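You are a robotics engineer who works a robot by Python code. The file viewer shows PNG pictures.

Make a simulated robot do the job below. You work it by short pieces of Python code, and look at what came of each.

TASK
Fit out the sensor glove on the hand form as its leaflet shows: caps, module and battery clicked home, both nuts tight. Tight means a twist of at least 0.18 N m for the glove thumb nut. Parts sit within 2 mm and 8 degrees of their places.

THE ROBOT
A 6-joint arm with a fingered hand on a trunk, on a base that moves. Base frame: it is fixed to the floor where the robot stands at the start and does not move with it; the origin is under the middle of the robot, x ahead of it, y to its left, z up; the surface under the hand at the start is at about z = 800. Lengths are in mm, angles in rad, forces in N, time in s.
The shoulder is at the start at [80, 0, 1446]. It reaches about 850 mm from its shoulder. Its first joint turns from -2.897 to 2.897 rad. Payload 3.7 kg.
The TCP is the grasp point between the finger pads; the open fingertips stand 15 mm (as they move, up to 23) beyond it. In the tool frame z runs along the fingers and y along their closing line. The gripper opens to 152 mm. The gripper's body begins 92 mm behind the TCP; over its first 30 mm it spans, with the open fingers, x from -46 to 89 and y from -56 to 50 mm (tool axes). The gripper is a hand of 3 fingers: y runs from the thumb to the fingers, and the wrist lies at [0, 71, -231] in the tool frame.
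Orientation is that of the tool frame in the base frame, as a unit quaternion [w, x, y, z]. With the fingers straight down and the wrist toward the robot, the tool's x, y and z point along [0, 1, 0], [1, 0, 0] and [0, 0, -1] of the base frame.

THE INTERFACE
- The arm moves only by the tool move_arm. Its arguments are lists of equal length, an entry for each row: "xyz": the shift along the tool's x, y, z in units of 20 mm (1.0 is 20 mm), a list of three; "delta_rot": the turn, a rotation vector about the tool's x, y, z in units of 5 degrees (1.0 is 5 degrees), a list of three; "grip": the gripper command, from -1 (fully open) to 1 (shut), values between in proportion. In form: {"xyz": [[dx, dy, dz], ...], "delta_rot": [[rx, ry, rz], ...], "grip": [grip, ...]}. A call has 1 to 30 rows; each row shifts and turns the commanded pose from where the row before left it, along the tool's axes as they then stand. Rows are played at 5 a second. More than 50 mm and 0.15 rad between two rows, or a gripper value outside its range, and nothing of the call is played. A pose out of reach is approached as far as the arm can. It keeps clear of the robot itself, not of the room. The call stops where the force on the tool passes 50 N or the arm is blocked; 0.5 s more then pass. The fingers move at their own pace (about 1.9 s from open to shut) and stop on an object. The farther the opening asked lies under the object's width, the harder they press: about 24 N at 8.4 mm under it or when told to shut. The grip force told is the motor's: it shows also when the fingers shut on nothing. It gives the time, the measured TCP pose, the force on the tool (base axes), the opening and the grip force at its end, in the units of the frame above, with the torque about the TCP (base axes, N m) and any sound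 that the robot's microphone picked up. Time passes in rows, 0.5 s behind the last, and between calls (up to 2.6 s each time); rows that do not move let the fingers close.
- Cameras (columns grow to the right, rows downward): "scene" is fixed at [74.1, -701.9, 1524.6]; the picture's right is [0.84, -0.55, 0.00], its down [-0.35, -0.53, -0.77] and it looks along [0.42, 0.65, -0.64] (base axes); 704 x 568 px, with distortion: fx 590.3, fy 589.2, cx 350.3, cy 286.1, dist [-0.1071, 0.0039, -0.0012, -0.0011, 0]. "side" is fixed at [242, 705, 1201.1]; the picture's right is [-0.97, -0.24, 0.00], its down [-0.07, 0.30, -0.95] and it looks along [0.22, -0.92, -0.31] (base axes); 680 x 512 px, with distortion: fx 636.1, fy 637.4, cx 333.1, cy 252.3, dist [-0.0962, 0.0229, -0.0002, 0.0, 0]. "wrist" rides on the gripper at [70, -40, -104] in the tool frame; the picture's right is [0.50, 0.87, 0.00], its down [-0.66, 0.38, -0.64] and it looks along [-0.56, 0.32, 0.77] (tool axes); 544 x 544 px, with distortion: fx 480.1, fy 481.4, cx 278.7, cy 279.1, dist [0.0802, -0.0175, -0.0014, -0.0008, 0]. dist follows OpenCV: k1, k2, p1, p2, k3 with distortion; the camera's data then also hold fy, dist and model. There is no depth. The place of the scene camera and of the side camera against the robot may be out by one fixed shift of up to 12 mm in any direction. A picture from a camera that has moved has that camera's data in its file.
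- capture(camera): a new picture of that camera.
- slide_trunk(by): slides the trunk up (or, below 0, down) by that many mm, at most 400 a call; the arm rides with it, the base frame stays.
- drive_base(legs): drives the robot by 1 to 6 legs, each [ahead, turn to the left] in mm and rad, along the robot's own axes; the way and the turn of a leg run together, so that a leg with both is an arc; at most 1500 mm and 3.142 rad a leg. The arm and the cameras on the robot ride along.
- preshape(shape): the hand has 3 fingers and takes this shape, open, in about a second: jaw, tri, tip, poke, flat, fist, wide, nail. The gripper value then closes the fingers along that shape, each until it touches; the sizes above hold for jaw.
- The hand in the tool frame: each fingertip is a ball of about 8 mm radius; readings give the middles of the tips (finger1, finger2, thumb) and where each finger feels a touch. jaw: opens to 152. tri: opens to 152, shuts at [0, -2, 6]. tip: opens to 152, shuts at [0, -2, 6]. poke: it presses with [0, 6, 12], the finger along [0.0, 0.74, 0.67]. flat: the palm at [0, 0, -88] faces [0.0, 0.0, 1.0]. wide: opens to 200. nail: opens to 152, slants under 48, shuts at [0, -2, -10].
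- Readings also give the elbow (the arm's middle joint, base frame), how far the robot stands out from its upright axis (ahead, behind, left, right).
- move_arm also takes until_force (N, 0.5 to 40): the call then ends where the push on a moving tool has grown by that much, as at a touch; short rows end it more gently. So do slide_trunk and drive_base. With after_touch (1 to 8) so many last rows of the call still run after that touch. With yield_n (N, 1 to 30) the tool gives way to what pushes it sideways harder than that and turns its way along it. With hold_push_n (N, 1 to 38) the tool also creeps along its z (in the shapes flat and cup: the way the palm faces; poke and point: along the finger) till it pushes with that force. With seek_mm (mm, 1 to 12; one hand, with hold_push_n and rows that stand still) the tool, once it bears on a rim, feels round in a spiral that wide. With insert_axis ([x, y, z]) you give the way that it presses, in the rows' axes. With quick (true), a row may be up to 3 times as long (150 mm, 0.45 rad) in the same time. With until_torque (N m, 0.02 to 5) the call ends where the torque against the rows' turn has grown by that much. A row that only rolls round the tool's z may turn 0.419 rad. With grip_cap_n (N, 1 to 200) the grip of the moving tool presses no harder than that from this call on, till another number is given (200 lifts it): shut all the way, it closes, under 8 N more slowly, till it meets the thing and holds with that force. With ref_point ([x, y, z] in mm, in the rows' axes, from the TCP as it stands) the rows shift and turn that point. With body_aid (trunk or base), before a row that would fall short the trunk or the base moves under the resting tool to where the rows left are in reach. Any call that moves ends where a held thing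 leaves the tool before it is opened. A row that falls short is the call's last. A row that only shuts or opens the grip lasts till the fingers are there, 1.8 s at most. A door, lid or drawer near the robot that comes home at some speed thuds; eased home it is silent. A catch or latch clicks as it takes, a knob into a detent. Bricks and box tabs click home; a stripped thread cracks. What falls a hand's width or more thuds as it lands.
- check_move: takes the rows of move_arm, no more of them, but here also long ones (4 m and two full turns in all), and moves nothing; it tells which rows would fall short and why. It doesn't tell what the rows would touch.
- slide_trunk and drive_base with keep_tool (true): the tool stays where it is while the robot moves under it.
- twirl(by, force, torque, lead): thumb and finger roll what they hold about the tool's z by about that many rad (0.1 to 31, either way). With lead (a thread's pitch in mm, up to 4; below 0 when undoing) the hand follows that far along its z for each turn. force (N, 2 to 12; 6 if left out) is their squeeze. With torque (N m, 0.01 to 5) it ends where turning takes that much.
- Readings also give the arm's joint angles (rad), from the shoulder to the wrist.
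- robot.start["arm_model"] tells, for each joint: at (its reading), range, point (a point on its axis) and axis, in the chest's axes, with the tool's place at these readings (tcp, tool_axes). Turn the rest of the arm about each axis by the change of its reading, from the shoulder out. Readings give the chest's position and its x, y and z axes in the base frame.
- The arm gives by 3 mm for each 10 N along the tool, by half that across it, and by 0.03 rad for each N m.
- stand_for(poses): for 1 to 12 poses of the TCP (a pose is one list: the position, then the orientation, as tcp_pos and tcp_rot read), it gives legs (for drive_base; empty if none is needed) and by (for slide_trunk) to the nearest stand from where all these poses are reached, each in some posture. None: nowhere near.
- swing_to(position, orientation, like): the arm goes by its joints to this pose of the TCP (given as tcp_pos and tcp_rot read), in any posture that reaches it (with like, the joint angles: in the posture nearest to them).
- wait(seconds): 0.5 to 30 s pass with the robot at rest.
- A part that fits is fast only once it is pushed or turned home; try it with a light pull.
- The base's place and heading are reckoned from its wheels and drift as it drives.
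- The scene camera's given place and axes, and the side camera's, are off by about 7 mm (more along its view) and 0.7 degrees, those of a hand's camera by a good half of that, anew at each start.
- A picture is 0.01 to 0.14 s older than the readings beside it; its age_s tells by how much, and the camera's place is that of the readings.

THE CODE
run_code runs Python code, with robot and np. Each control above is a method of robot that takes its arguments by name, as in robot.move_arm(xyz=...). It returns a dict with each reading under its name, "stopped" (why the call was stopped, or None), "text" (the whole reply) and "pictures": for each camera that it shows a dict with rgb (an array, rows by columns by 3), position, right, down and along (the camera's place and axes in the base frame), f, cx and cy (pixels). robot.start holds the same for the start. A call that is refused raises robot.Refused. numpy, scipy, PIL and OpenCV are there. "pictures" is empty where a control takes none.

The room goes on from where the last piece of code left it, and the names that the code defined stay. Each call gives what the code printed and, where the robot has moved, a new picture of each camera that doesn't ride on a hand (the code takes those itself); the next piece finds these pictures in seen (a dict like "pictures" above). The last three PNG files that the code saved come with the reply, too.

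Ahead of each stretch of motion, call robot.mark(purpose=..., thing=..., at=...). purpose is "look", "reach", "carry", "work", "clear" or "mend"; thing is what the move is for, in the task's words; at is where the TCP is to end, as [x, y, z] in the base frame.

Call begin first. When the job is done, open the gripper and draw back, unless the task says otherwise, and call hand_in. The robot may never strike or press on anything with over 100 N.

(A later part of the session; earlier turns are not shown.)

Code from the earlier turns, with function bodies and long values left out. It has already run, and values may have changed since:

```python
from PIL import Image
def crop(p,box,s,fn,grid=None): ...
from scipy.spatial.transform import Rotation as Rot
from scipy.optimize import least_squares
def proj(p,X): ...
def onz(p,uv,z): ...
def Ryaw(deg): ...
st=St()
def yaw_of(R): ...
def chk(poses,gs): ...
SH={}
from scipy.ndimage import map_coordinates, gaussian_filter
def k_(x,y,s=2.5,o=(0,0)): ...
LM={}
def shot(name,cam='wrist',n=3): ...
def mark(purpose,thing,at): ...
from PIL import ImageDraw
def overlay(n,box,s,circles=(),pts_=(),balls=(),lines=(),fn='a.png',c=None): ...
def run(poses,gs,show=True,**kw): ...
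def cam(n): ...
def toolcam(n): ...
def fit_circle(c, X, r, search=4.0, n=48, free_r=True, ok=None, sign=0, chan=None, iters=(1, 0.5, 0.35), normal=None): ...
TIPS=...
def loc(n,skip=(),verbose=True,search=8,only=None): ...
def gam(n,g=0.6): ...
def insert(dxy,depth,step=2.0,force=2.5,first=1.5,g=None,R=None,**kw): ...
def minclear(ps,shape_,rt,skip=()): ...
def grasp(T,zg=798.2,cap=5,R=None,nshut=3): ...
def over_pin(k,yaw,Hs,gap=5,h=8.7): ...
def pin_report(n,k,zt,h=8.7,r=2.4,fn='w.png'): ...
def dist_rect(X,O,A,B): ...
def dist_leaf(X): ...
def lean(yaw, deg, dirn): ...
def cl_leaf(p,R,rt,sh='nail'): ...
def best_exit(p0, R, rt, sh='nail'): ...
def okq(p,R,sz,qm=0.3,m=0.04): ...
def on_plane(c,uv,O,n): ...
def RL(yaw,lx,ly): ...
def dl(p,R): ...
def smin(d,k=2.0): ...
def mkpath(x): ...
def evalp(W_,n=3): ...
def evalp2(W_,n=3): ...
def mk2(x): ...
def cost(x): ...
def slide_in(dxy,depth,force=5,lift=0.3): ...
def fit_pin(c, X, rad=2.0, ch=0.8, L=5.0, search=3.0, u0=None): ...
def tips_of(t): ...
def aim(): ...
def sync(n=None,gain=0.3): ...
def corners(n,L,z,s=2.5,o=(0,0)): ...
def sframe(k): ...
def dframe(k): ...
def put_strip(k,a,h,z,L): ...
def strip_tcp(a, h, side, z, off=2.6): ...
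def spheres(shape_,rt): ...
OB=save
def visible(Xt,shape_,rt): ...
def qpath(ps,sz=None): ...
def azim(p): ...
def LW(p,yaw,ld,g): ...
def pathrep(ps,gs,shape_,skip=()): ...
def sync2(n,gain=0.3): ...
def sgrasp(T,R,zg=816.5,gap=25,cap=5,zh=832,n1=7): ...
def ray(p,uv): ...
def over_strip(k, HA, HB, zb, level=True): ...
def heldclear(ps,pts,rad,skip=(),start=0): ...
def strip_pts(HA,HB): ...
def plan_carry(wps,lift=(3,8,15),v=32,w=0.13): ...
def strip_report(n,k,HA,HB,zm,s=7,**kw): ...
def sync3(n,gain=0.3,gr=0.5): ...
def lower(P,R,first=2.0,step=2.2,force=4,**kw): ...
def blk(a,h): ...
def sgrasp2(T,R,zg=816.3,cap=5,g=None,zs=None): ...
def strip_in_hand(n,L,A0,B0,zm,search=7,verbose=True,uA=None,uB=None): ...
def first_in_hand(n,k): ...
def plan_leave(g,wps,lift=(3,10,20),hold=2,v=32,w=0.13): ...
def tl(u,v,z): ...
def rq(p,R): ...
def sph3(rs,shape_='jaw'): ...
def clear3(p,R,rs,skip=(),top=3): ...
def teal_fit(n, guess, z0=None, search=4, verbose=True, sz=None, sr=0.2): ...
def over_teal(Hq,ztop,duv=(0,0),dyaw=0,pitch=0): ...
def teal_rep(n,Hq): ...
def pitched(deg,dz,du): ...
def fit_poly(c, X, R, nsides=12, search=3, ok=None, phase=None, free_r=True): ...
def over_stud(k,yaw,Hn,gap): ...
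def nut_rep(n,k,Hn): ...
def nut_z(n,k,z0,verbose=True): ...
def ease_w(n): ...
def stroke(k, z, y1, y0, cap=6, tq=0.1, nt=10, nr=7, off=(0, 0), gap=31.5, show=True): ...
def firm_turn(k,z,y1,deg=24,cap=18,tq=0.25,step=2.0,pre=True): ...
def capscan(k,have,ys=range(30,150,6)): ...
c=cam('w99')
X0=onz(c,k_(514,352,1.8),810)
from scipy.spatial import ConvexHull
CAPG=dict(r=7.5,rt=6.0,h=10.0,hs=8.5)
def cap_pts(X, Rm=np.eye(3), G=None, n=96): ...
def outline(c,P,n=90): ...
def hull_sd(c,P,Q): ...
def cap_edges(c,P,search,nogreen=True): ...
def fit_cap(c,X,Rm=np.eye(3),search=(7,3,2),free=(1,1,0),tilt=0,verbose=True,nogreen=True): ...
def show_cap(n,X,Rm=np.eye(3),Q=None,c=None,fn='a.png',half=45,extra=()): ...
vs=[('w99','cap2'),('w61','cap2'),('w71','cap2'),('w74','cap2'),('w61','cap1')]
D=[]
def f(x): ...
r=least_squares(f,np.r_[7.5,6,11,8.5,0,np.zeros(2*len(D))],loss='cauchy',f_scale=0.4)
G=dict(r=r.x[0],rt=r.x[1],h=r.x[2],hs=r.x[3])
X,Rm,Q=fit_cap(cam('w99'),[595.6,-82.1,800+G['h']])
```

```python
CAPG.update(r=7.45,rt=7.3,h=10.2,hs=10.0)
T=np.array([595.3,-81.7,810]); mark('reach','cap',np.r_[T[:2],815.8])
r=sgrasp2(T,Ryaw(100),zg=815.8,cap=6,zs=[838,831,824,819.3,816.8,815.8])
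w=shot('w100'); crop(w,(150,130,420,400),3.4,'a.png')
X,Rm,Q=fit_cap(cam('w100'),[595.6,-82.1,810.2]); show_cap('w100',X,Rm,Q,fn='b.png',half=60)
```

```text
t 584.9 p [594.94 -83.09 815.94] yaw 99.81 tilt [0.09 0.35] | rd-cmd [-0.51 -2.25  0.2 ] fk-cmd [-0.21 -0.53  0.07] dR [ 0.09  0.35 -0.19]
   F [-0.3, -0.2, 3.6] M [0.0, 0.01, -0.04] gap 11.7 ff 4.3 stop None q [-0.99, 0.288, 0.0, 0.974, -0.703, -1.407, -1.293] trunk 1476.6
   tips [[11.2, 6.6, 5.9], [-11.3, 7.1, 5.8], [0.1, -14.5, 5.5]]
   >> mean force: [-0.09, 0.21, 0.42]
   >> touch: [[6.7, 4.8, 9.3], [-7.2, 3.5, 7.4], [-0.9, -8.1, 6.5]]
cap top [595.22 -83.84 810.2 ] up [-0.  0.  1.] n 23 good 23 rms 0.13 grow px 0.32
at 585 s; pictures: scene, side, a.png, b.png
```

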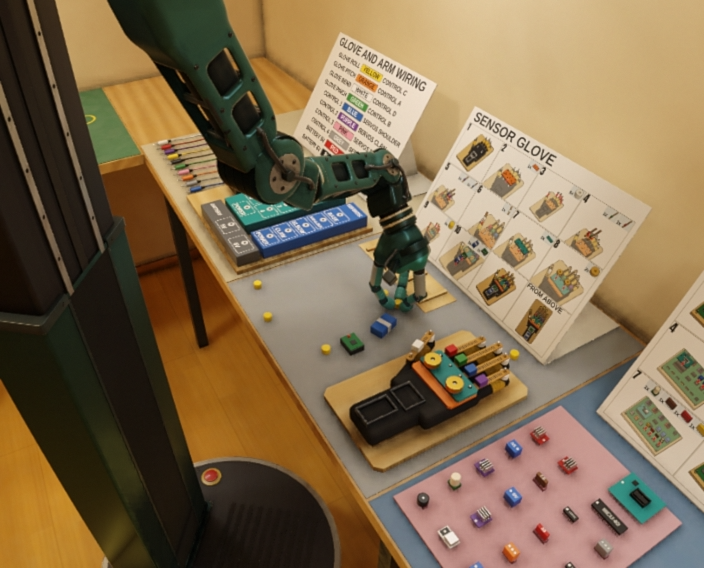

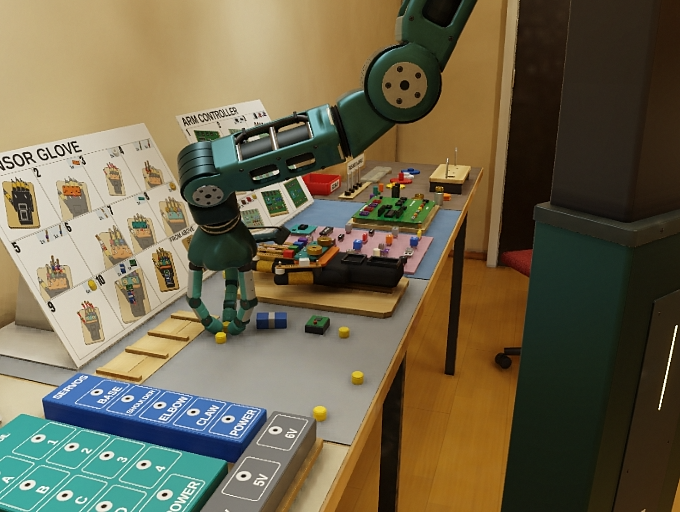

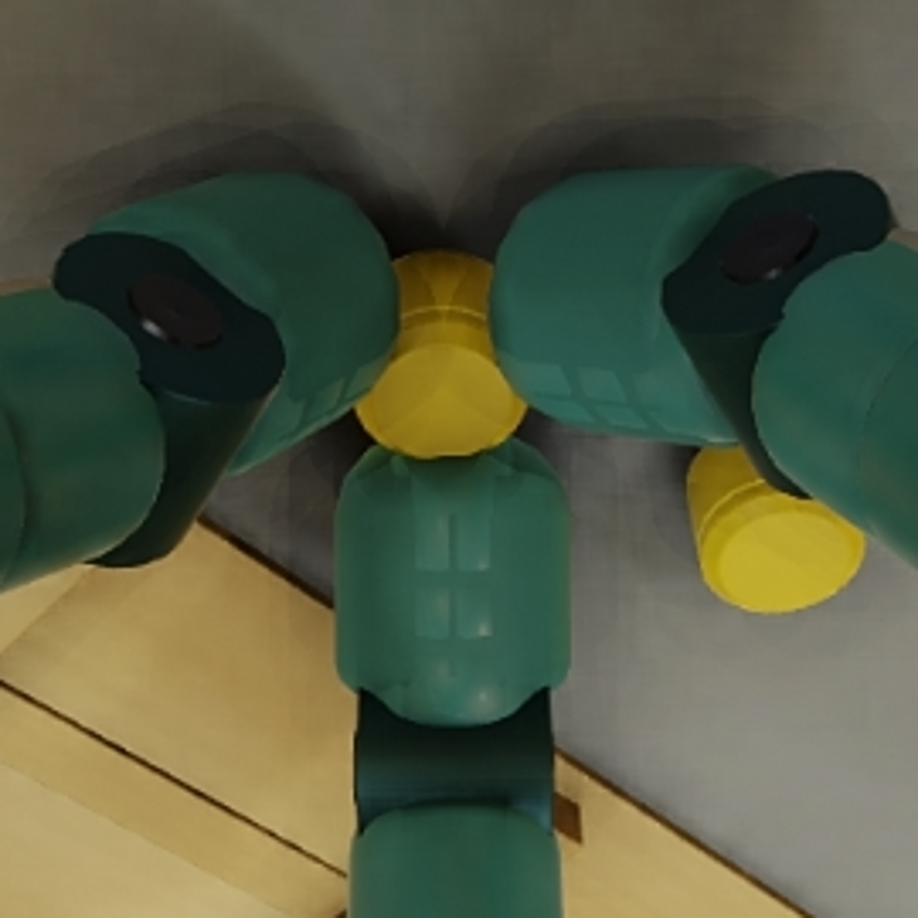

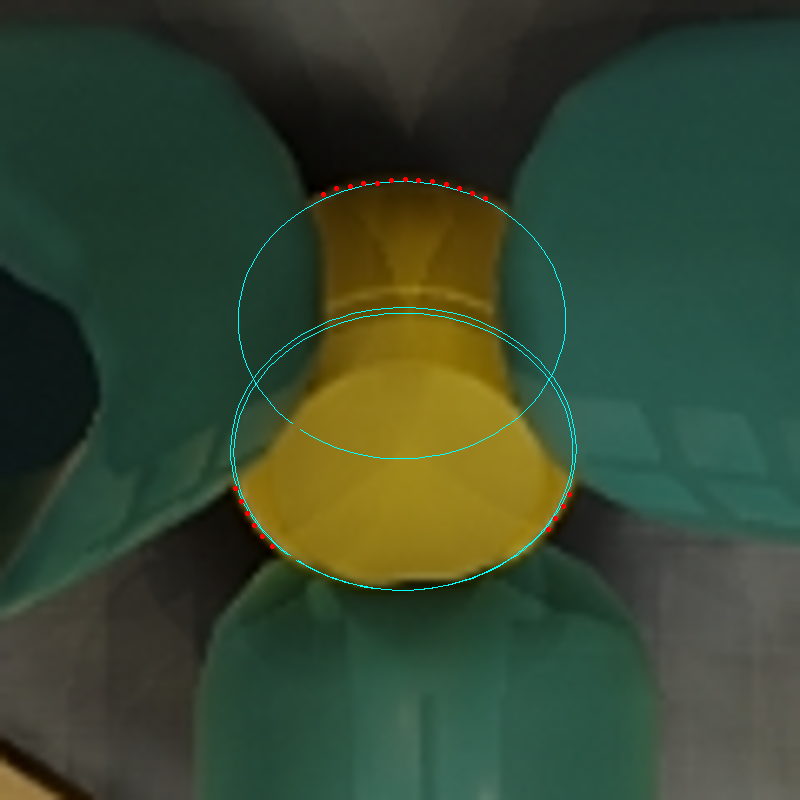

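```python
UPT=np.diag([1.,-1,-1])
def cap_in_hand(n,X0,tilt=0,free=(1,1,0),show=None,Rm=None):
    c=toolcam(n); X,Rm,Q=fit_cap(c,X0,UPT if Rm is None else Rm,search=(5,2.5,2),tilt=tilt,free=free)
    if show: show_cap(n,X,Rm,Q,c=c,fn=show,half=60)
    return X,Rm
X0=st.R.T@(X-st.p); print(X0)
HC=cap_in_hand('w100',X0); cap_in_hand('w100',X0,tilt=1)
OB.pop('cap2')
P=LM['thumbtip']; Rp=Ryaw(82); off=Rp@HC[0]; tgt=np.r_[P[:2]-off[:2],898]
mark('carry','cap',np.r_[tgt[:2],874.6])
ps,gs=plan_carry([((585,-115,875),Ryaw(95),1),((560,-200,905),Ryaw(84),1),(tgt,Rp,1)],lift=(3,9,18))
print(chk(ps,gs).split('\n')[0],minclear(ps[2:],'jaw',14.5,()),len(ps))
r=run(ps,gs)
w=shot('w101'); loc('w101'); crop(w,(0,0,544,544),1.8,'a.png'); H2=cap_in_hand('w101',HC[0],show='b.png'); cap_in_hand('w101',HC[0],tilt=1)
```

```text
[-0.18 -0.8   5.73]
cap top [-0.2  -0.79  5.73] up [ 0.  0. -1.] n 24 good 24 rms 0.14 grow px 0.29
cap top [-0.46 -0.46  5.73] up [-0.05  0.09 -0.99] n 22 good 22 rms 0.10 grow px 0.15
every row is in reach ((13.6, 'cap1'), 0) 11
t 587.6 p [ 554.46 -216.14  895.74] yaw 81.81 tilt [0.47 0.19] | rd-cmd [-0.98 -1.57 -2.6 ] fk-cmd [-2.   -0.95 -1.91] dR [ 0.47  0.19 -0.19]
   F [0.1, 0.3, 0.2] M [-0.02, 0.03, -0.02] gap 11.8 ff 4.2 stop None q [-0.613, 0.113, 0.0, 1.536, -0.695, -1.663, -1.588] trunk 1476.6
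   tips [[11.2, 6.6, 5.9], [-11.3, 7.1, 5.8], [0.1, -14.5, 5.5]]
   >> touch: [[5.7, 3.3, 7.2], [-6.7, 2.6, 7.0], [-0.3, -7.8, 5.8]]
no landmarks
cap top [-0.22 -0.66  5.73] up [-0.  0. -1.] n 19 good 19 rms 0.21 grow px 0.14
cap top [-0.37 -0.61  5.73] up [-0.03  0.01 -1.  ] n 18 good 18 rms 0.13 grow px 0.10
at 588 s; pictures: scene, side, a.png, b.png
```

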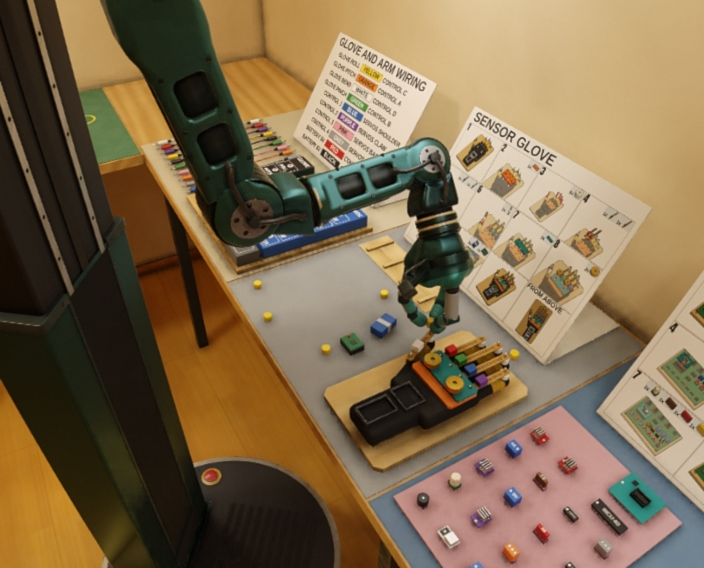

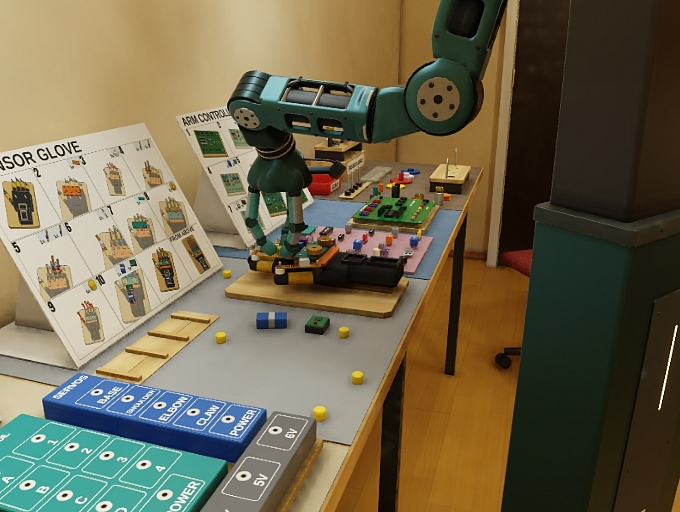

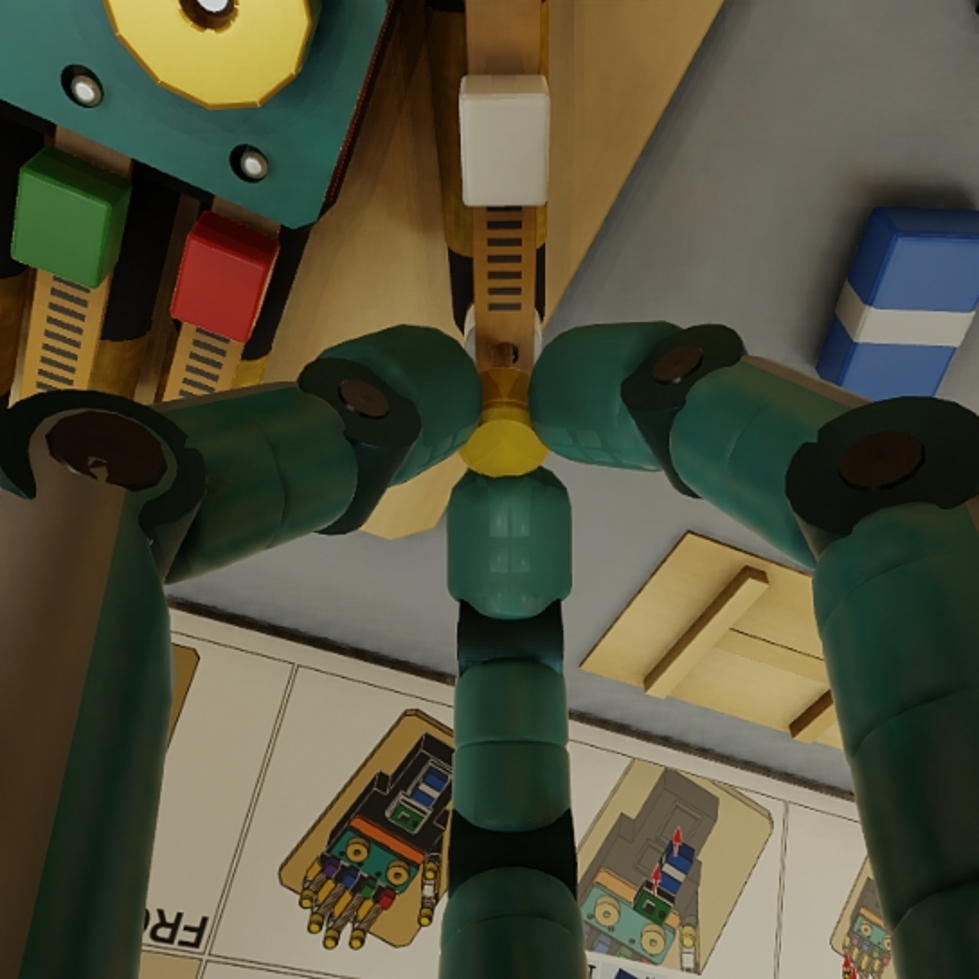

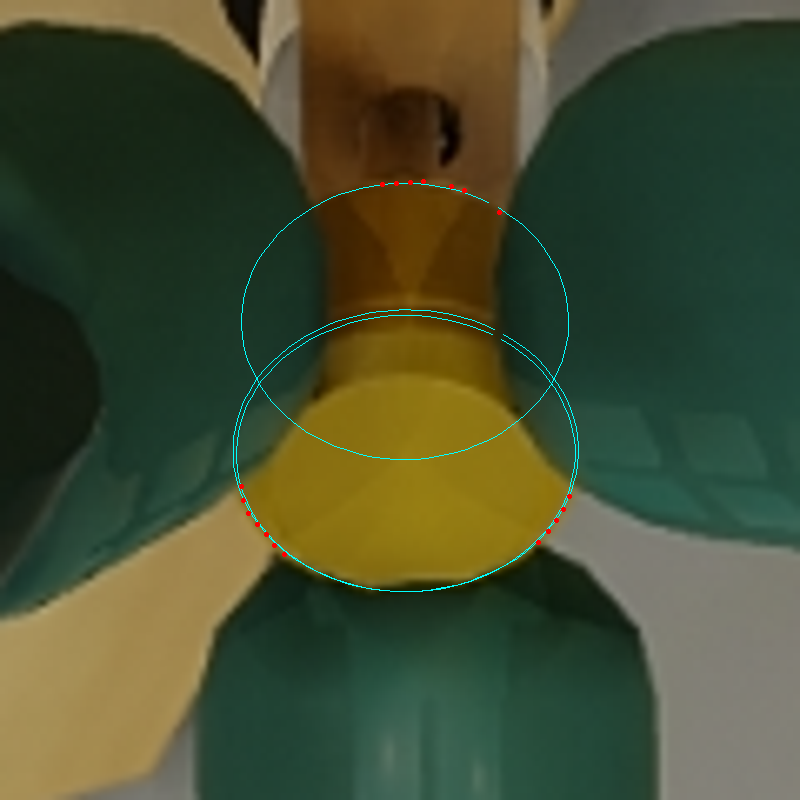

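```python
for k in ('gp1','gp2','gp3','gp4'): TIPS[k]=1.3
loc('w101')
def pinlines(k,z0=858.4,z1=865.3,r=2.0):
    a=np.linspace(0,2*np.pi,40); X=LM[k]
    return [np.c_[X[0]+r*np.cos(a),X[1]+r*np.sin(a),0*a+z0],np.c_[X[0]+r*np.cos(a),X[1]+r*np.sin(a),0*a+z1]]
w=SH['w101']; g_=gam('w101',0.6)
SH['tmp']=dict(w); SH['tmp']['rgb']=g_['rgb']
overlay('tmp',(255,170,310,225),15,lines=pinlines('thumbtip'),fn='a.png')
overlay('w101',(0,0,200,200),4.5,circles=[(LM['gp1'],1.3),(LM['gp2'],1.3),(LM['studA'],2),(LM['studA']+[0,0,2.9],12.75)],fn='b.png')
A=Image.fromarray(SH['w100']['rgb']).crop((250,195,315,275)).resize((520,640),Image.BICUBIC); B=Image.fromarray(SH['w101']['rgb']).crop((250,195,315,275)).resize((520,640),Image.BICUBIC)
W=Image.new('RGB',(1040,640)); W.paste(A,(0,0)); W.paste(B,(520,0)); W.save('c.png')
```

```text
w101 pose [ 553.68 -216.19  895.59] yaw 81.74 d [-0.78 -0.04 -0.15] [ 0.02  0.01 -0.06] | ep-cmd [-2.28 -1.3  -2.41] rms 0.14 []
   used ['gp1', 'gp2']
at 588 s; pictures: a.png, b.png, c.png
```

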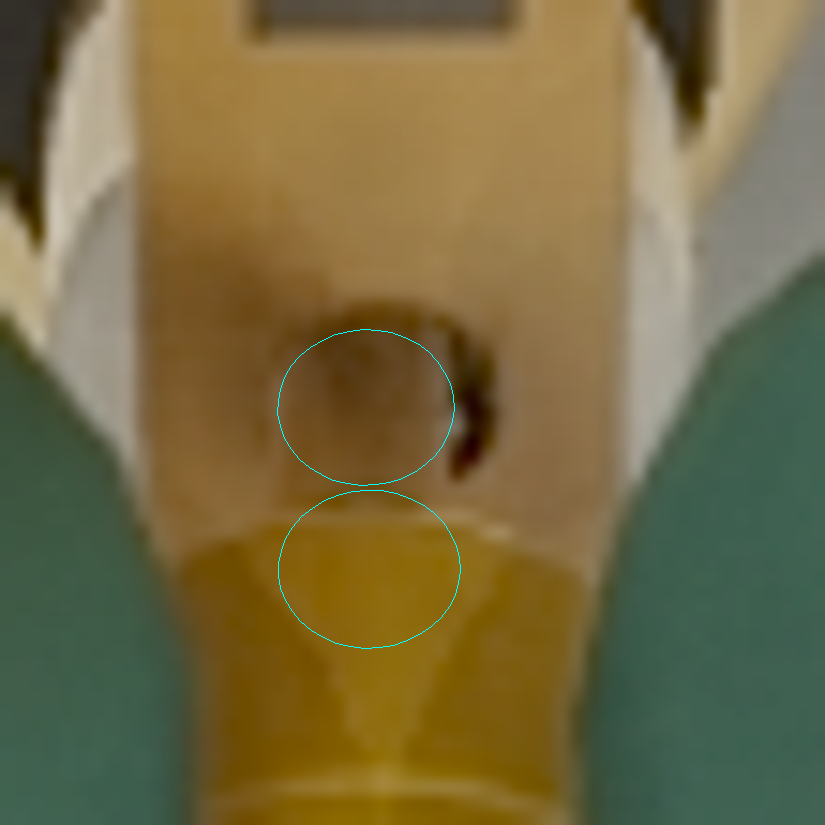

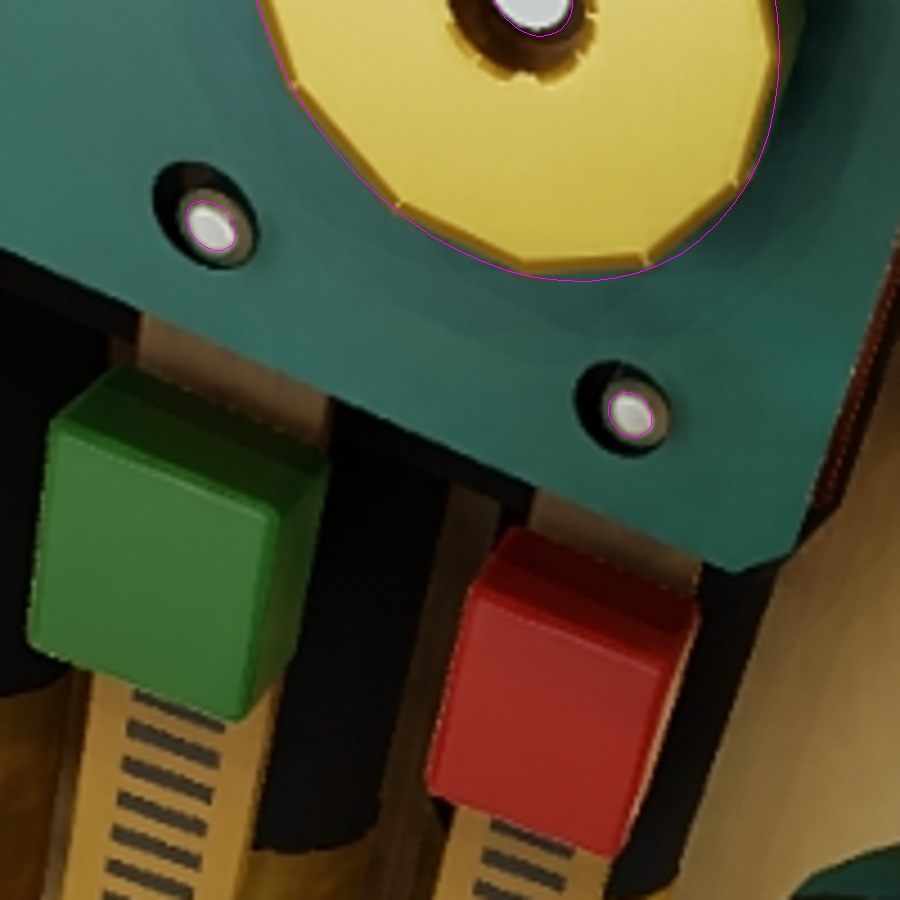

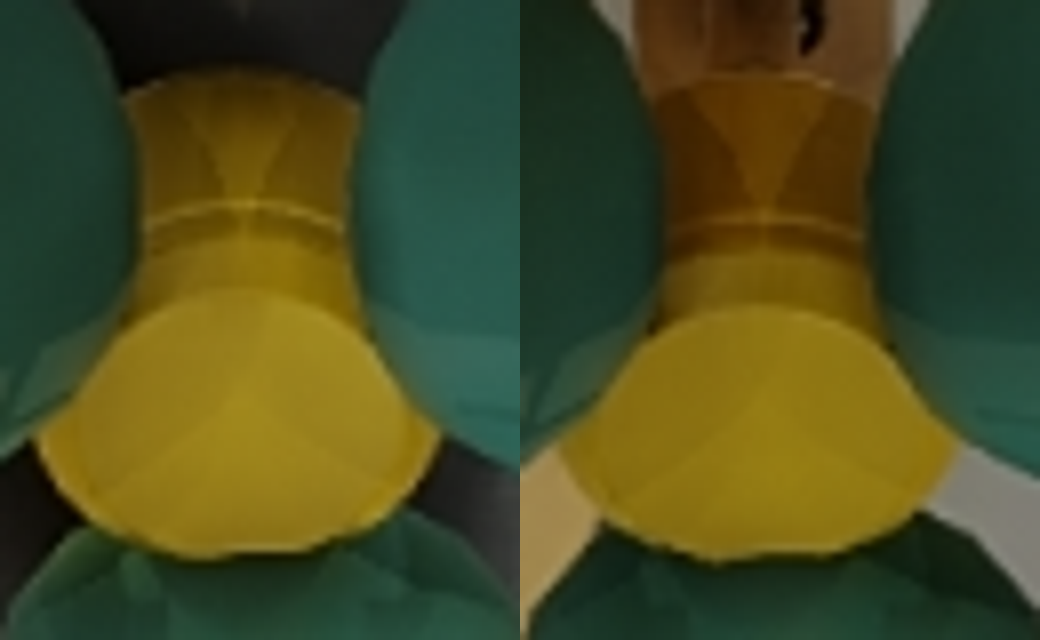

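```python
sync3('w101'); print(st.cp,yaw_of(st.cR))
Rp=Ryaw(82); hb=np.array([-0.15,-0.8,15.9]); tgt=np.r_[LM['thumbtip'][:2]-(Rp@hb)[:2],873.5]; print(tgt)
ps=[(np.r_[tgt[:2],z],Rp) for z in (893,889,885.5,883,881,879,877,875.2,873.5)]
r=run(ps,[1]*len(ps),until_force=4)
w=shot('w102'); loc('w102'); crop(w,(100,50,460,410),2.6,'a.png'); H2=cap_in_hand('w102',HC[0],show='b.png')
```

```text
seen-aim [-2.36 -1.31 -1.81]
[ 555.34 -215.27  896.86] 81.87081036816912
[ 556.01 -214.88  873.5 ]
t 589.9 p [ 556.15 -214.4   875.35] yaw 81.81 tilt [-0.11  0.01] | rd-cmd [-0.    0.72  1.5 ] fk-cmd [0.29 0.24 2.2 ] dR [-0.11  0.01 -0.19]
   F [0.1, -1.1, 2.9] M [-0.01, 0.04, 0.0] gap 11.3 ff 5.6 stop None q [-0.623, 0.124, 0.0, 1.442, -0.7, -1.604, -1.524] trunk 1476.6
   tips [[11.2, 6.6, 5.9], [-10.5, 6.5, 5.9], [0.1, -14.5, 5.5]]
   >> touch: [[5.8, 2.6, 5.6], [-7.3, 3.2, 6.3], [-0.5, -8.0, 5.9]]
w102 pose [ 555.84 -214.97  875.61] yaw 81.72 d [-0.31 -0.57  0.27] [ 0.03  0.   -0.09] | ep-cmd [-0.17 -0.09  2.11] rms 0.30 []
   used ['gp1', 'gp2']
cap top [-0.35 -0.57  5.73] up [ 0.  0. -1.] n 26 good 24 rms 0.33 grow px 0.44
at 590 s; pictures: scene, side, a.png, b.png
```

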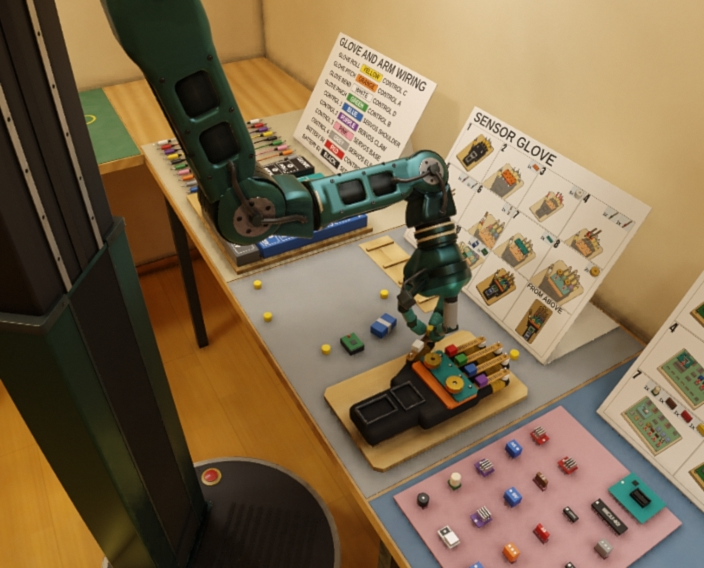

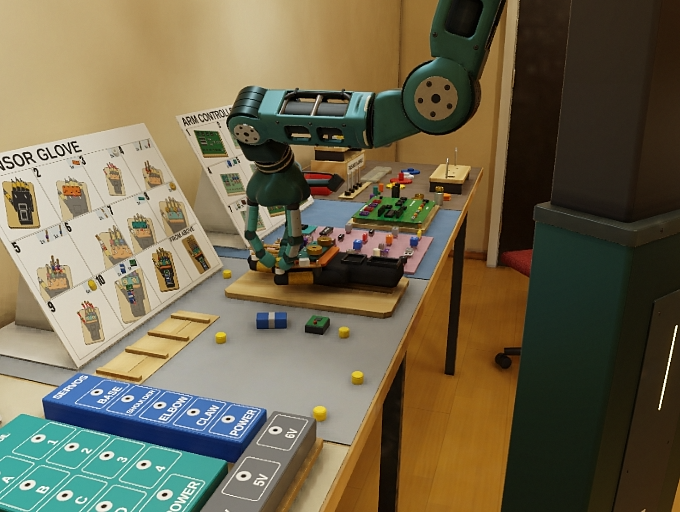

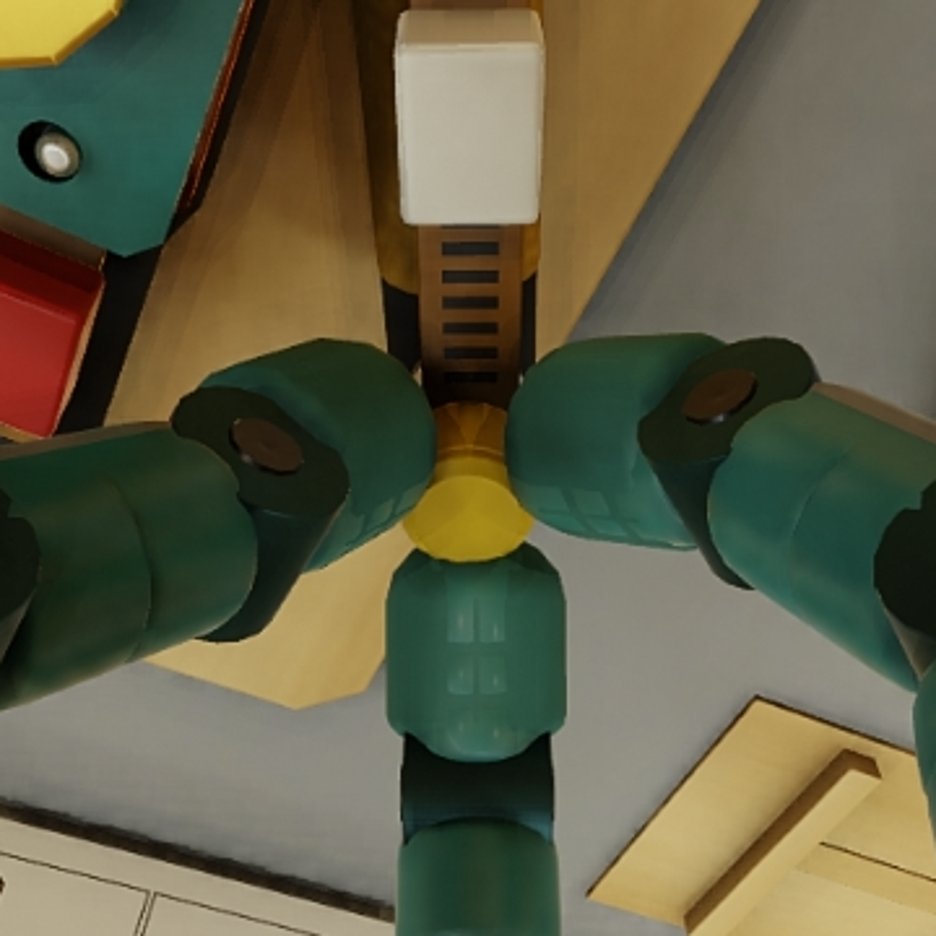

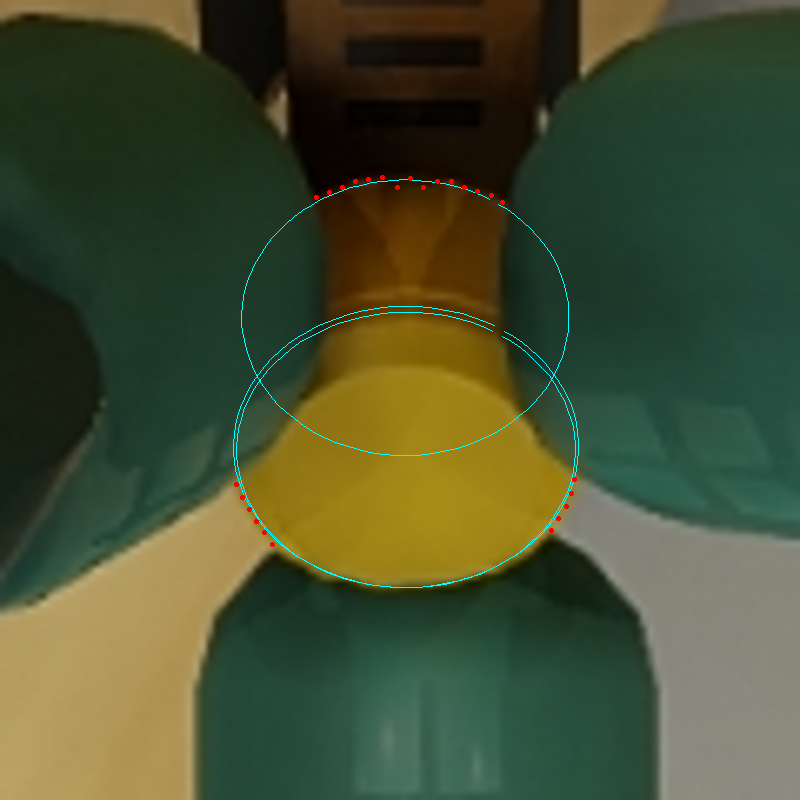

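```python
mark('work','cap',np.r_[tgt[:2],874.2])
p0=st.cp.copy(); ps=[(p0,Rp)]*2+[(p0-[0,0,d],Rp) for d in (0.8,1.6,2.4,3.2,4.0)]
r=run(ps,[1]*len(ps),until_force=14,grip_cap_n=18)
print(r['text'])
w=shot('w103'); loc('w103'); crop(w,(100,50,460,410),2.6,'a.png'); H2=cap_in_hand('w103',HC[0],show='b.png')
```

```text
t 591.8 p [ 556.42 -213.88  872.71] yaw 81.92 tilt [-0.24 -0.1 ] | rd-cmd [-0.4   1.22  3.3 ] fk-cmd [1.22 0.77 3.13] dR [-0.24 -0.1  -0.08]
   F [-1.6, -0.1, 6.8] M [0.03, 0.0, 0.0] gap 12.2 ff 18.3 stop None q [-0.625, 0.126, 0.0, 1.428, -0.7, -1.593, -1.515] trunk 1476.5
   tips [[9.0, 5.1, 4.7], [-10.3, 5.8, 5.4], [0.4, -14.5, 4.4]]
   >> touch: [[4.8, 2.2, 4.8], [-7.5, 3.3, 4.5], [-0.4, -9.6, 4.3]]
time: 591.8
tcp_pos: [555.3, -208.2, 872.8]
tcp_rot: [0.001, 0.064, 0.998, -0.002]
force: [-1.6, -0.1, 6.8]
moment: [0.03, 0.0, 0.0]
finger_gap: 12.2
finger_force: 18.3
shape: tip
fingertips: [[9.0, 5.1, 4.7], [-10.3, 5.8, 5.4], [0.4, -14.5, 4.4]]
touch: [[4.8, 2.2, 4.8], [-7.5, 3.3, 4.5], [-0.4, -9.6, 4.3]]
joint angles: [-0.625, 0.126, 0.0, 1.428, -0.7, -1.593, -1.515]
elbow: [302.5, -117.7, 1141.3]
joints allow a turn about the tool's z of: [0.873, -1.222]
trunk travel left (down, up): [-837.0, 3.0]
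robot x, y, heading: [164.8, -61.5, -0.695]
stands out: [444.0, 268.0, 304.0, 304.0]
chest position: [165.4, -61.5, 1476.5]
chest axes: [[0.7667, -0.642, 0.0007], [0.642, 0.7667, 0.0002], [-0.0007, 0.0003, 1.0]]
w103 pose [ 556.11 -214.45  872.66] yaw 81.92 d [-0.31 -0.57 -0.05] [-0.  0. -0.] | ep-cmd [0.1  0.43 3.16] rms 0.02 []
   used ['gp1']
cap top [-2.16 -0.83  5.73] up [-0. -0. -1.] n 16 good 14 rms 0.41 grow px -0.01
at 592 s; pictures: scene, side, a.png, b.png
```

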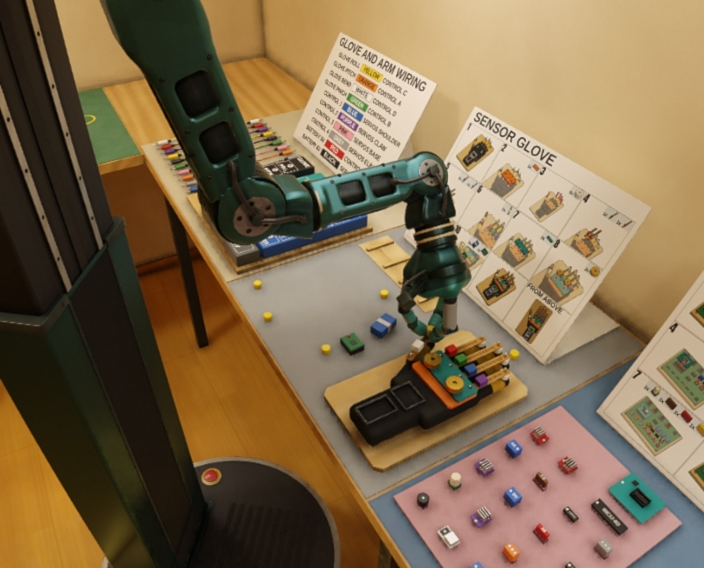

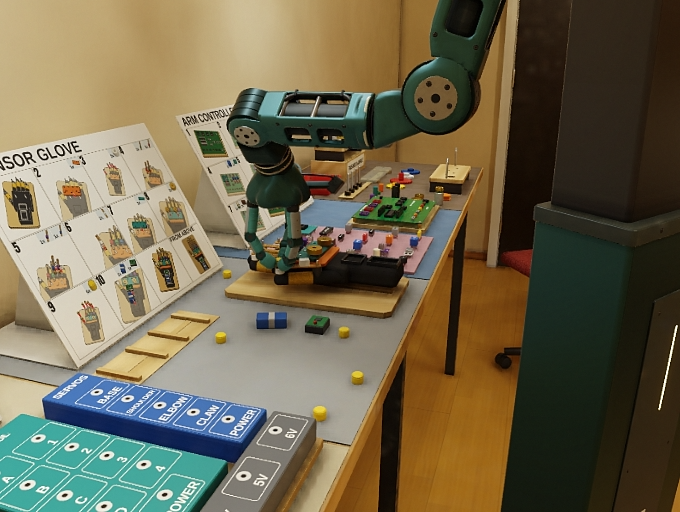

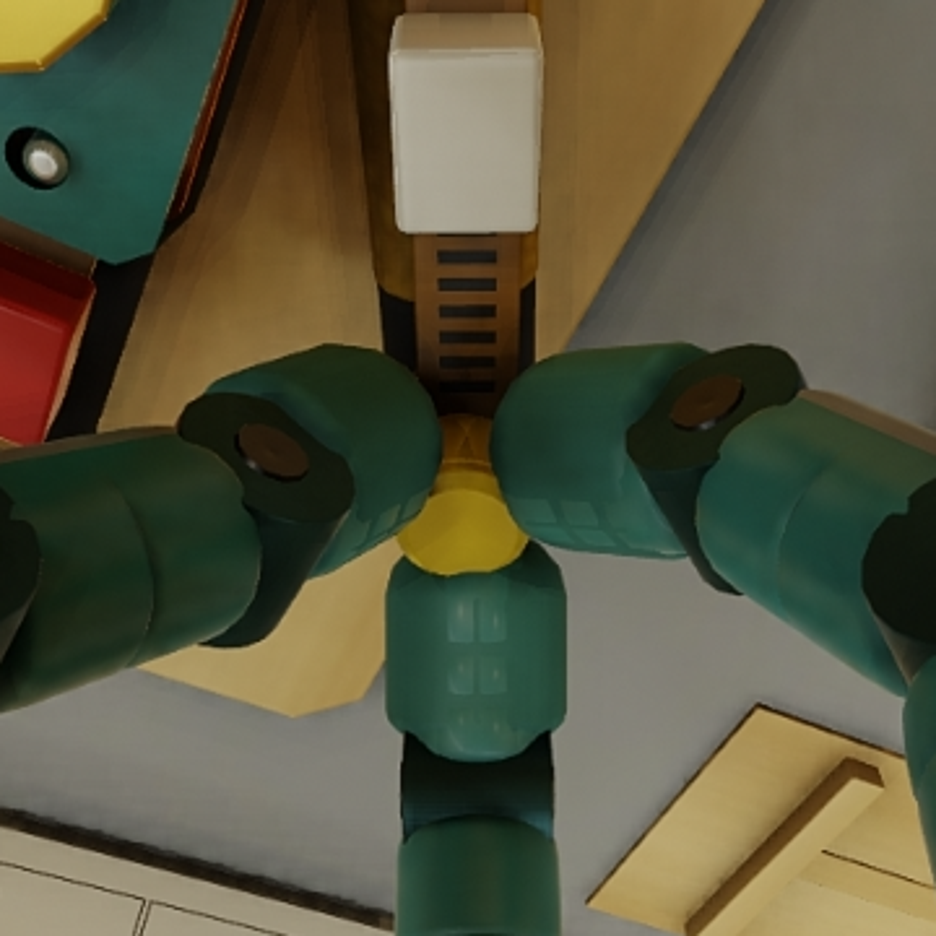

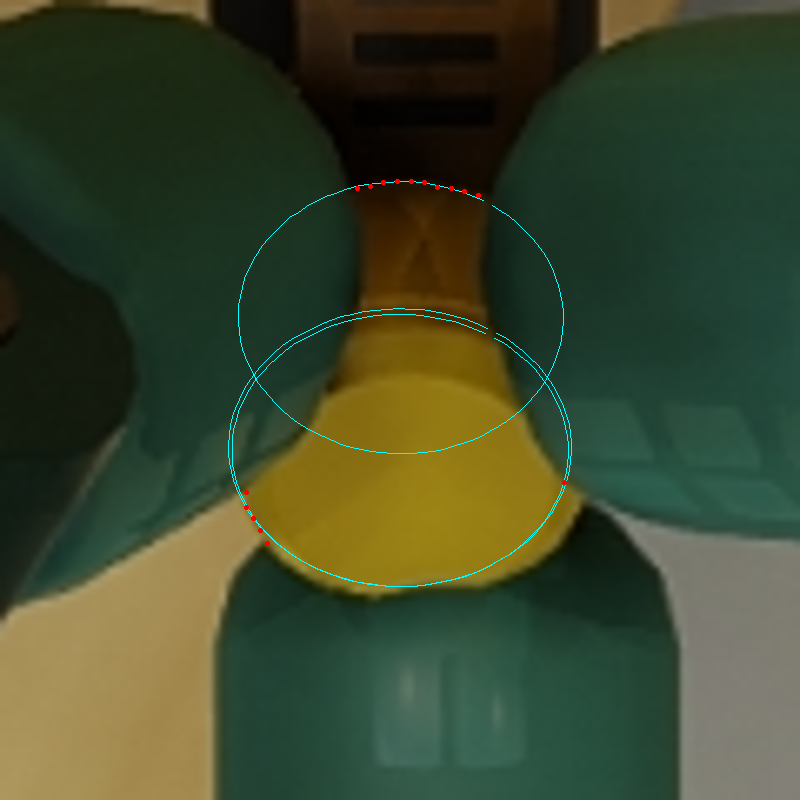

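```python
p0=st.cp.copy(); ps=[(p0-[0,0,d],Rp) for d in (1,2,3,4)]
r=run(ps,[1]*len(ps),until_force=10)
w=shot('w104'); loc('w104'); crop(w,(100,50,460,410),2.6,'a.png')
```

```text
t 593.1 p [ 557.12 -215.07  870.67] yaw 81.81 tilt [-0.13 -0.22] | rd-cmd [ 0.38 -0.19  5.1 ] fk-cmd [ 1.84 -0.18  5.23] dR [-0.13 -0.22 -0.19]
   F [-3.0, 2.6, 11.1] M [0.02, 0.0, 0.05] gap 13.0 ff 17.3 stop None q [-0.621, 0.129, 0.0, 1.417, -0.698, -1.585, -1.511] trunk 1476.6
   tips [[9.9, 4.9, 5.6], [-10.3, 5.8, 5.4], [-0.3, -13.1, 4.6]]
   >> touch: [[6.0, 2.5, 5.4], [-6.2, 2.3, 4.0], [-1.1, -7.9, 4.2]]
   >> heard: snap
   (resync)
w104 pose [ 556.4  -214.78  870.26] yaw 81.79 d [-0.72  0.29 -0.41] [ 0.01 -0.   -0.02] | ep-cmd [-0.72  0.29 -0.41] rms 0.03 []
   used ['gp1']
at 593 s; pictures: scene, side, a.png
```

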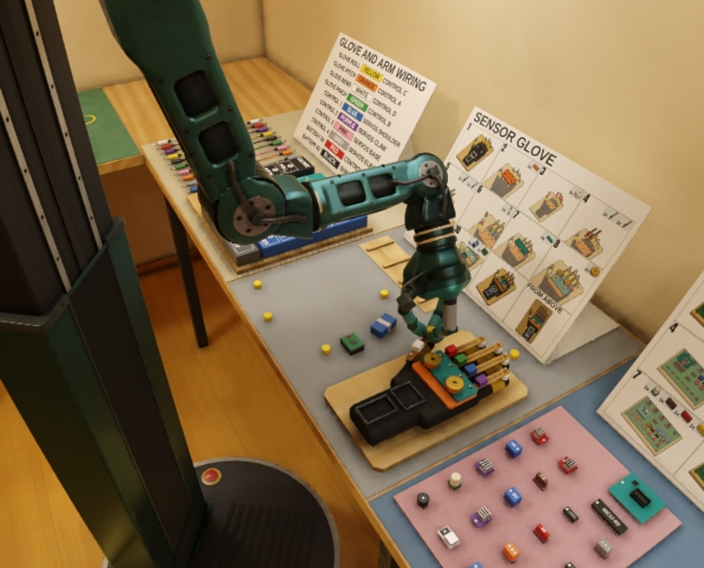

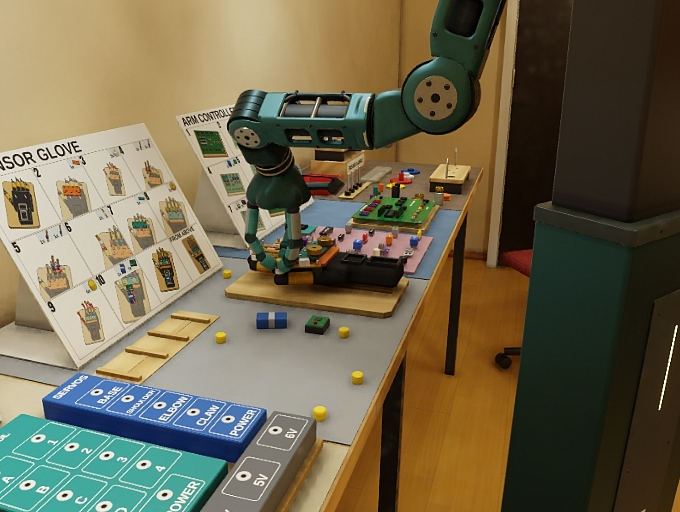

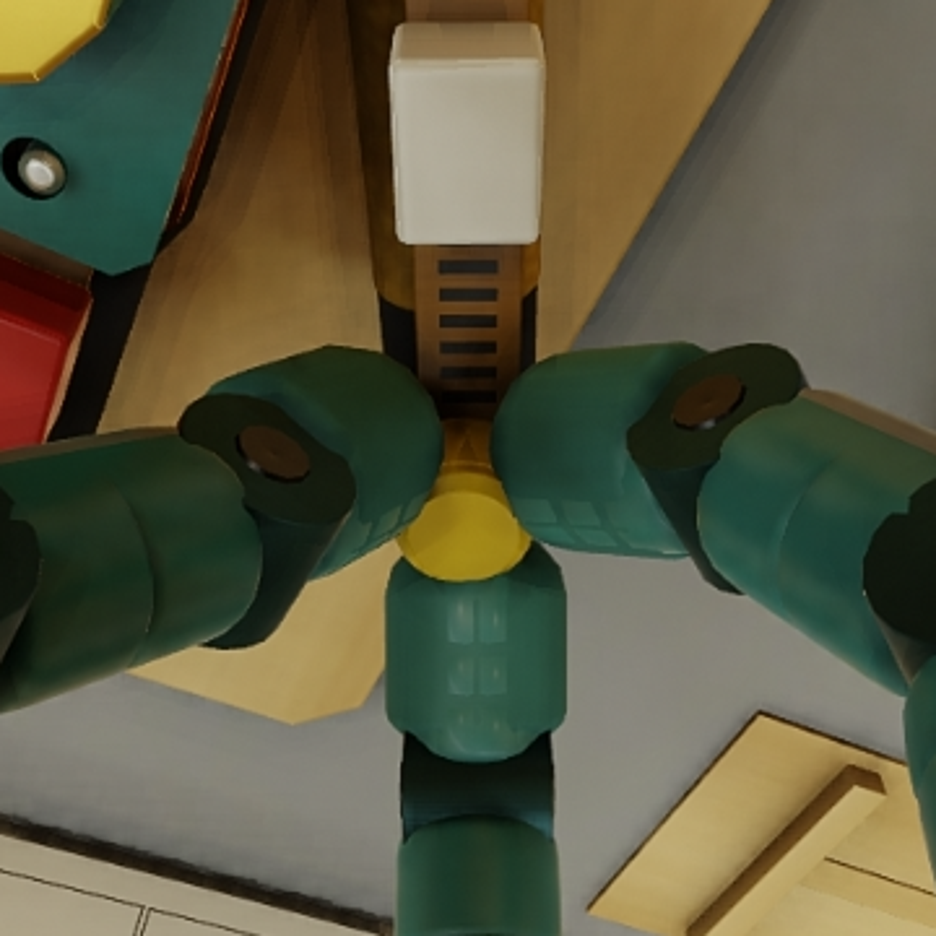

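```python
sync(); print(st.cp); st.cR=Rp.copy()
p0=st.cp.copy(); ps=[(np.r_[tgt[:2],z],Rp) for z in (868.5,871,873,874.5,875.5)]
r=run(ps,[1]*len(ps),until_force=13.5)
w=shot('w105'); loc('w105'); crop(w,(100,50,460,410),2.6,'a.png')
```

```text
[ 556.72 -214.47  866.45]
t 594.6 p [ 555.73 -213.75  873.02] yaw 81.92 tilt [-0.11  0.01] | rd-cmd [-0.09  1.52 -2.  ] fk-cmd [-0.46  0.74 -2.96] dR [-0.11  0.01 -0.08]
   F [0.8, 0.2, -3.3] M [0.03, -0.02, -0.01] gap 12.3 ff 17.9 stop None q [-0.623, 0.122, 0.0, 1.438, -0.698, -1.599, -1.52] trunk 1475.3
   tips [[9.9, 6.3, 5.9], [-11.0, 6.4, 6.2], [-0.3, -13.1, 4.6]]
   >> touch: [[5.4, 3.0, 5.1], [-7.0, 2.3, 4.6], [0.0, -7.8, 4.7]]
w105 pose [ 555.43 -214.98  873.08] yaw 81.93 d [-0.3  -1.23  0.06] [-0.01  0.    0.  ] | ep-cmd [-0.58 -0.1  -2.42] rms 0.04 []
   used ['gp1']
at 595 s; pictures: scene, side, a.png
```

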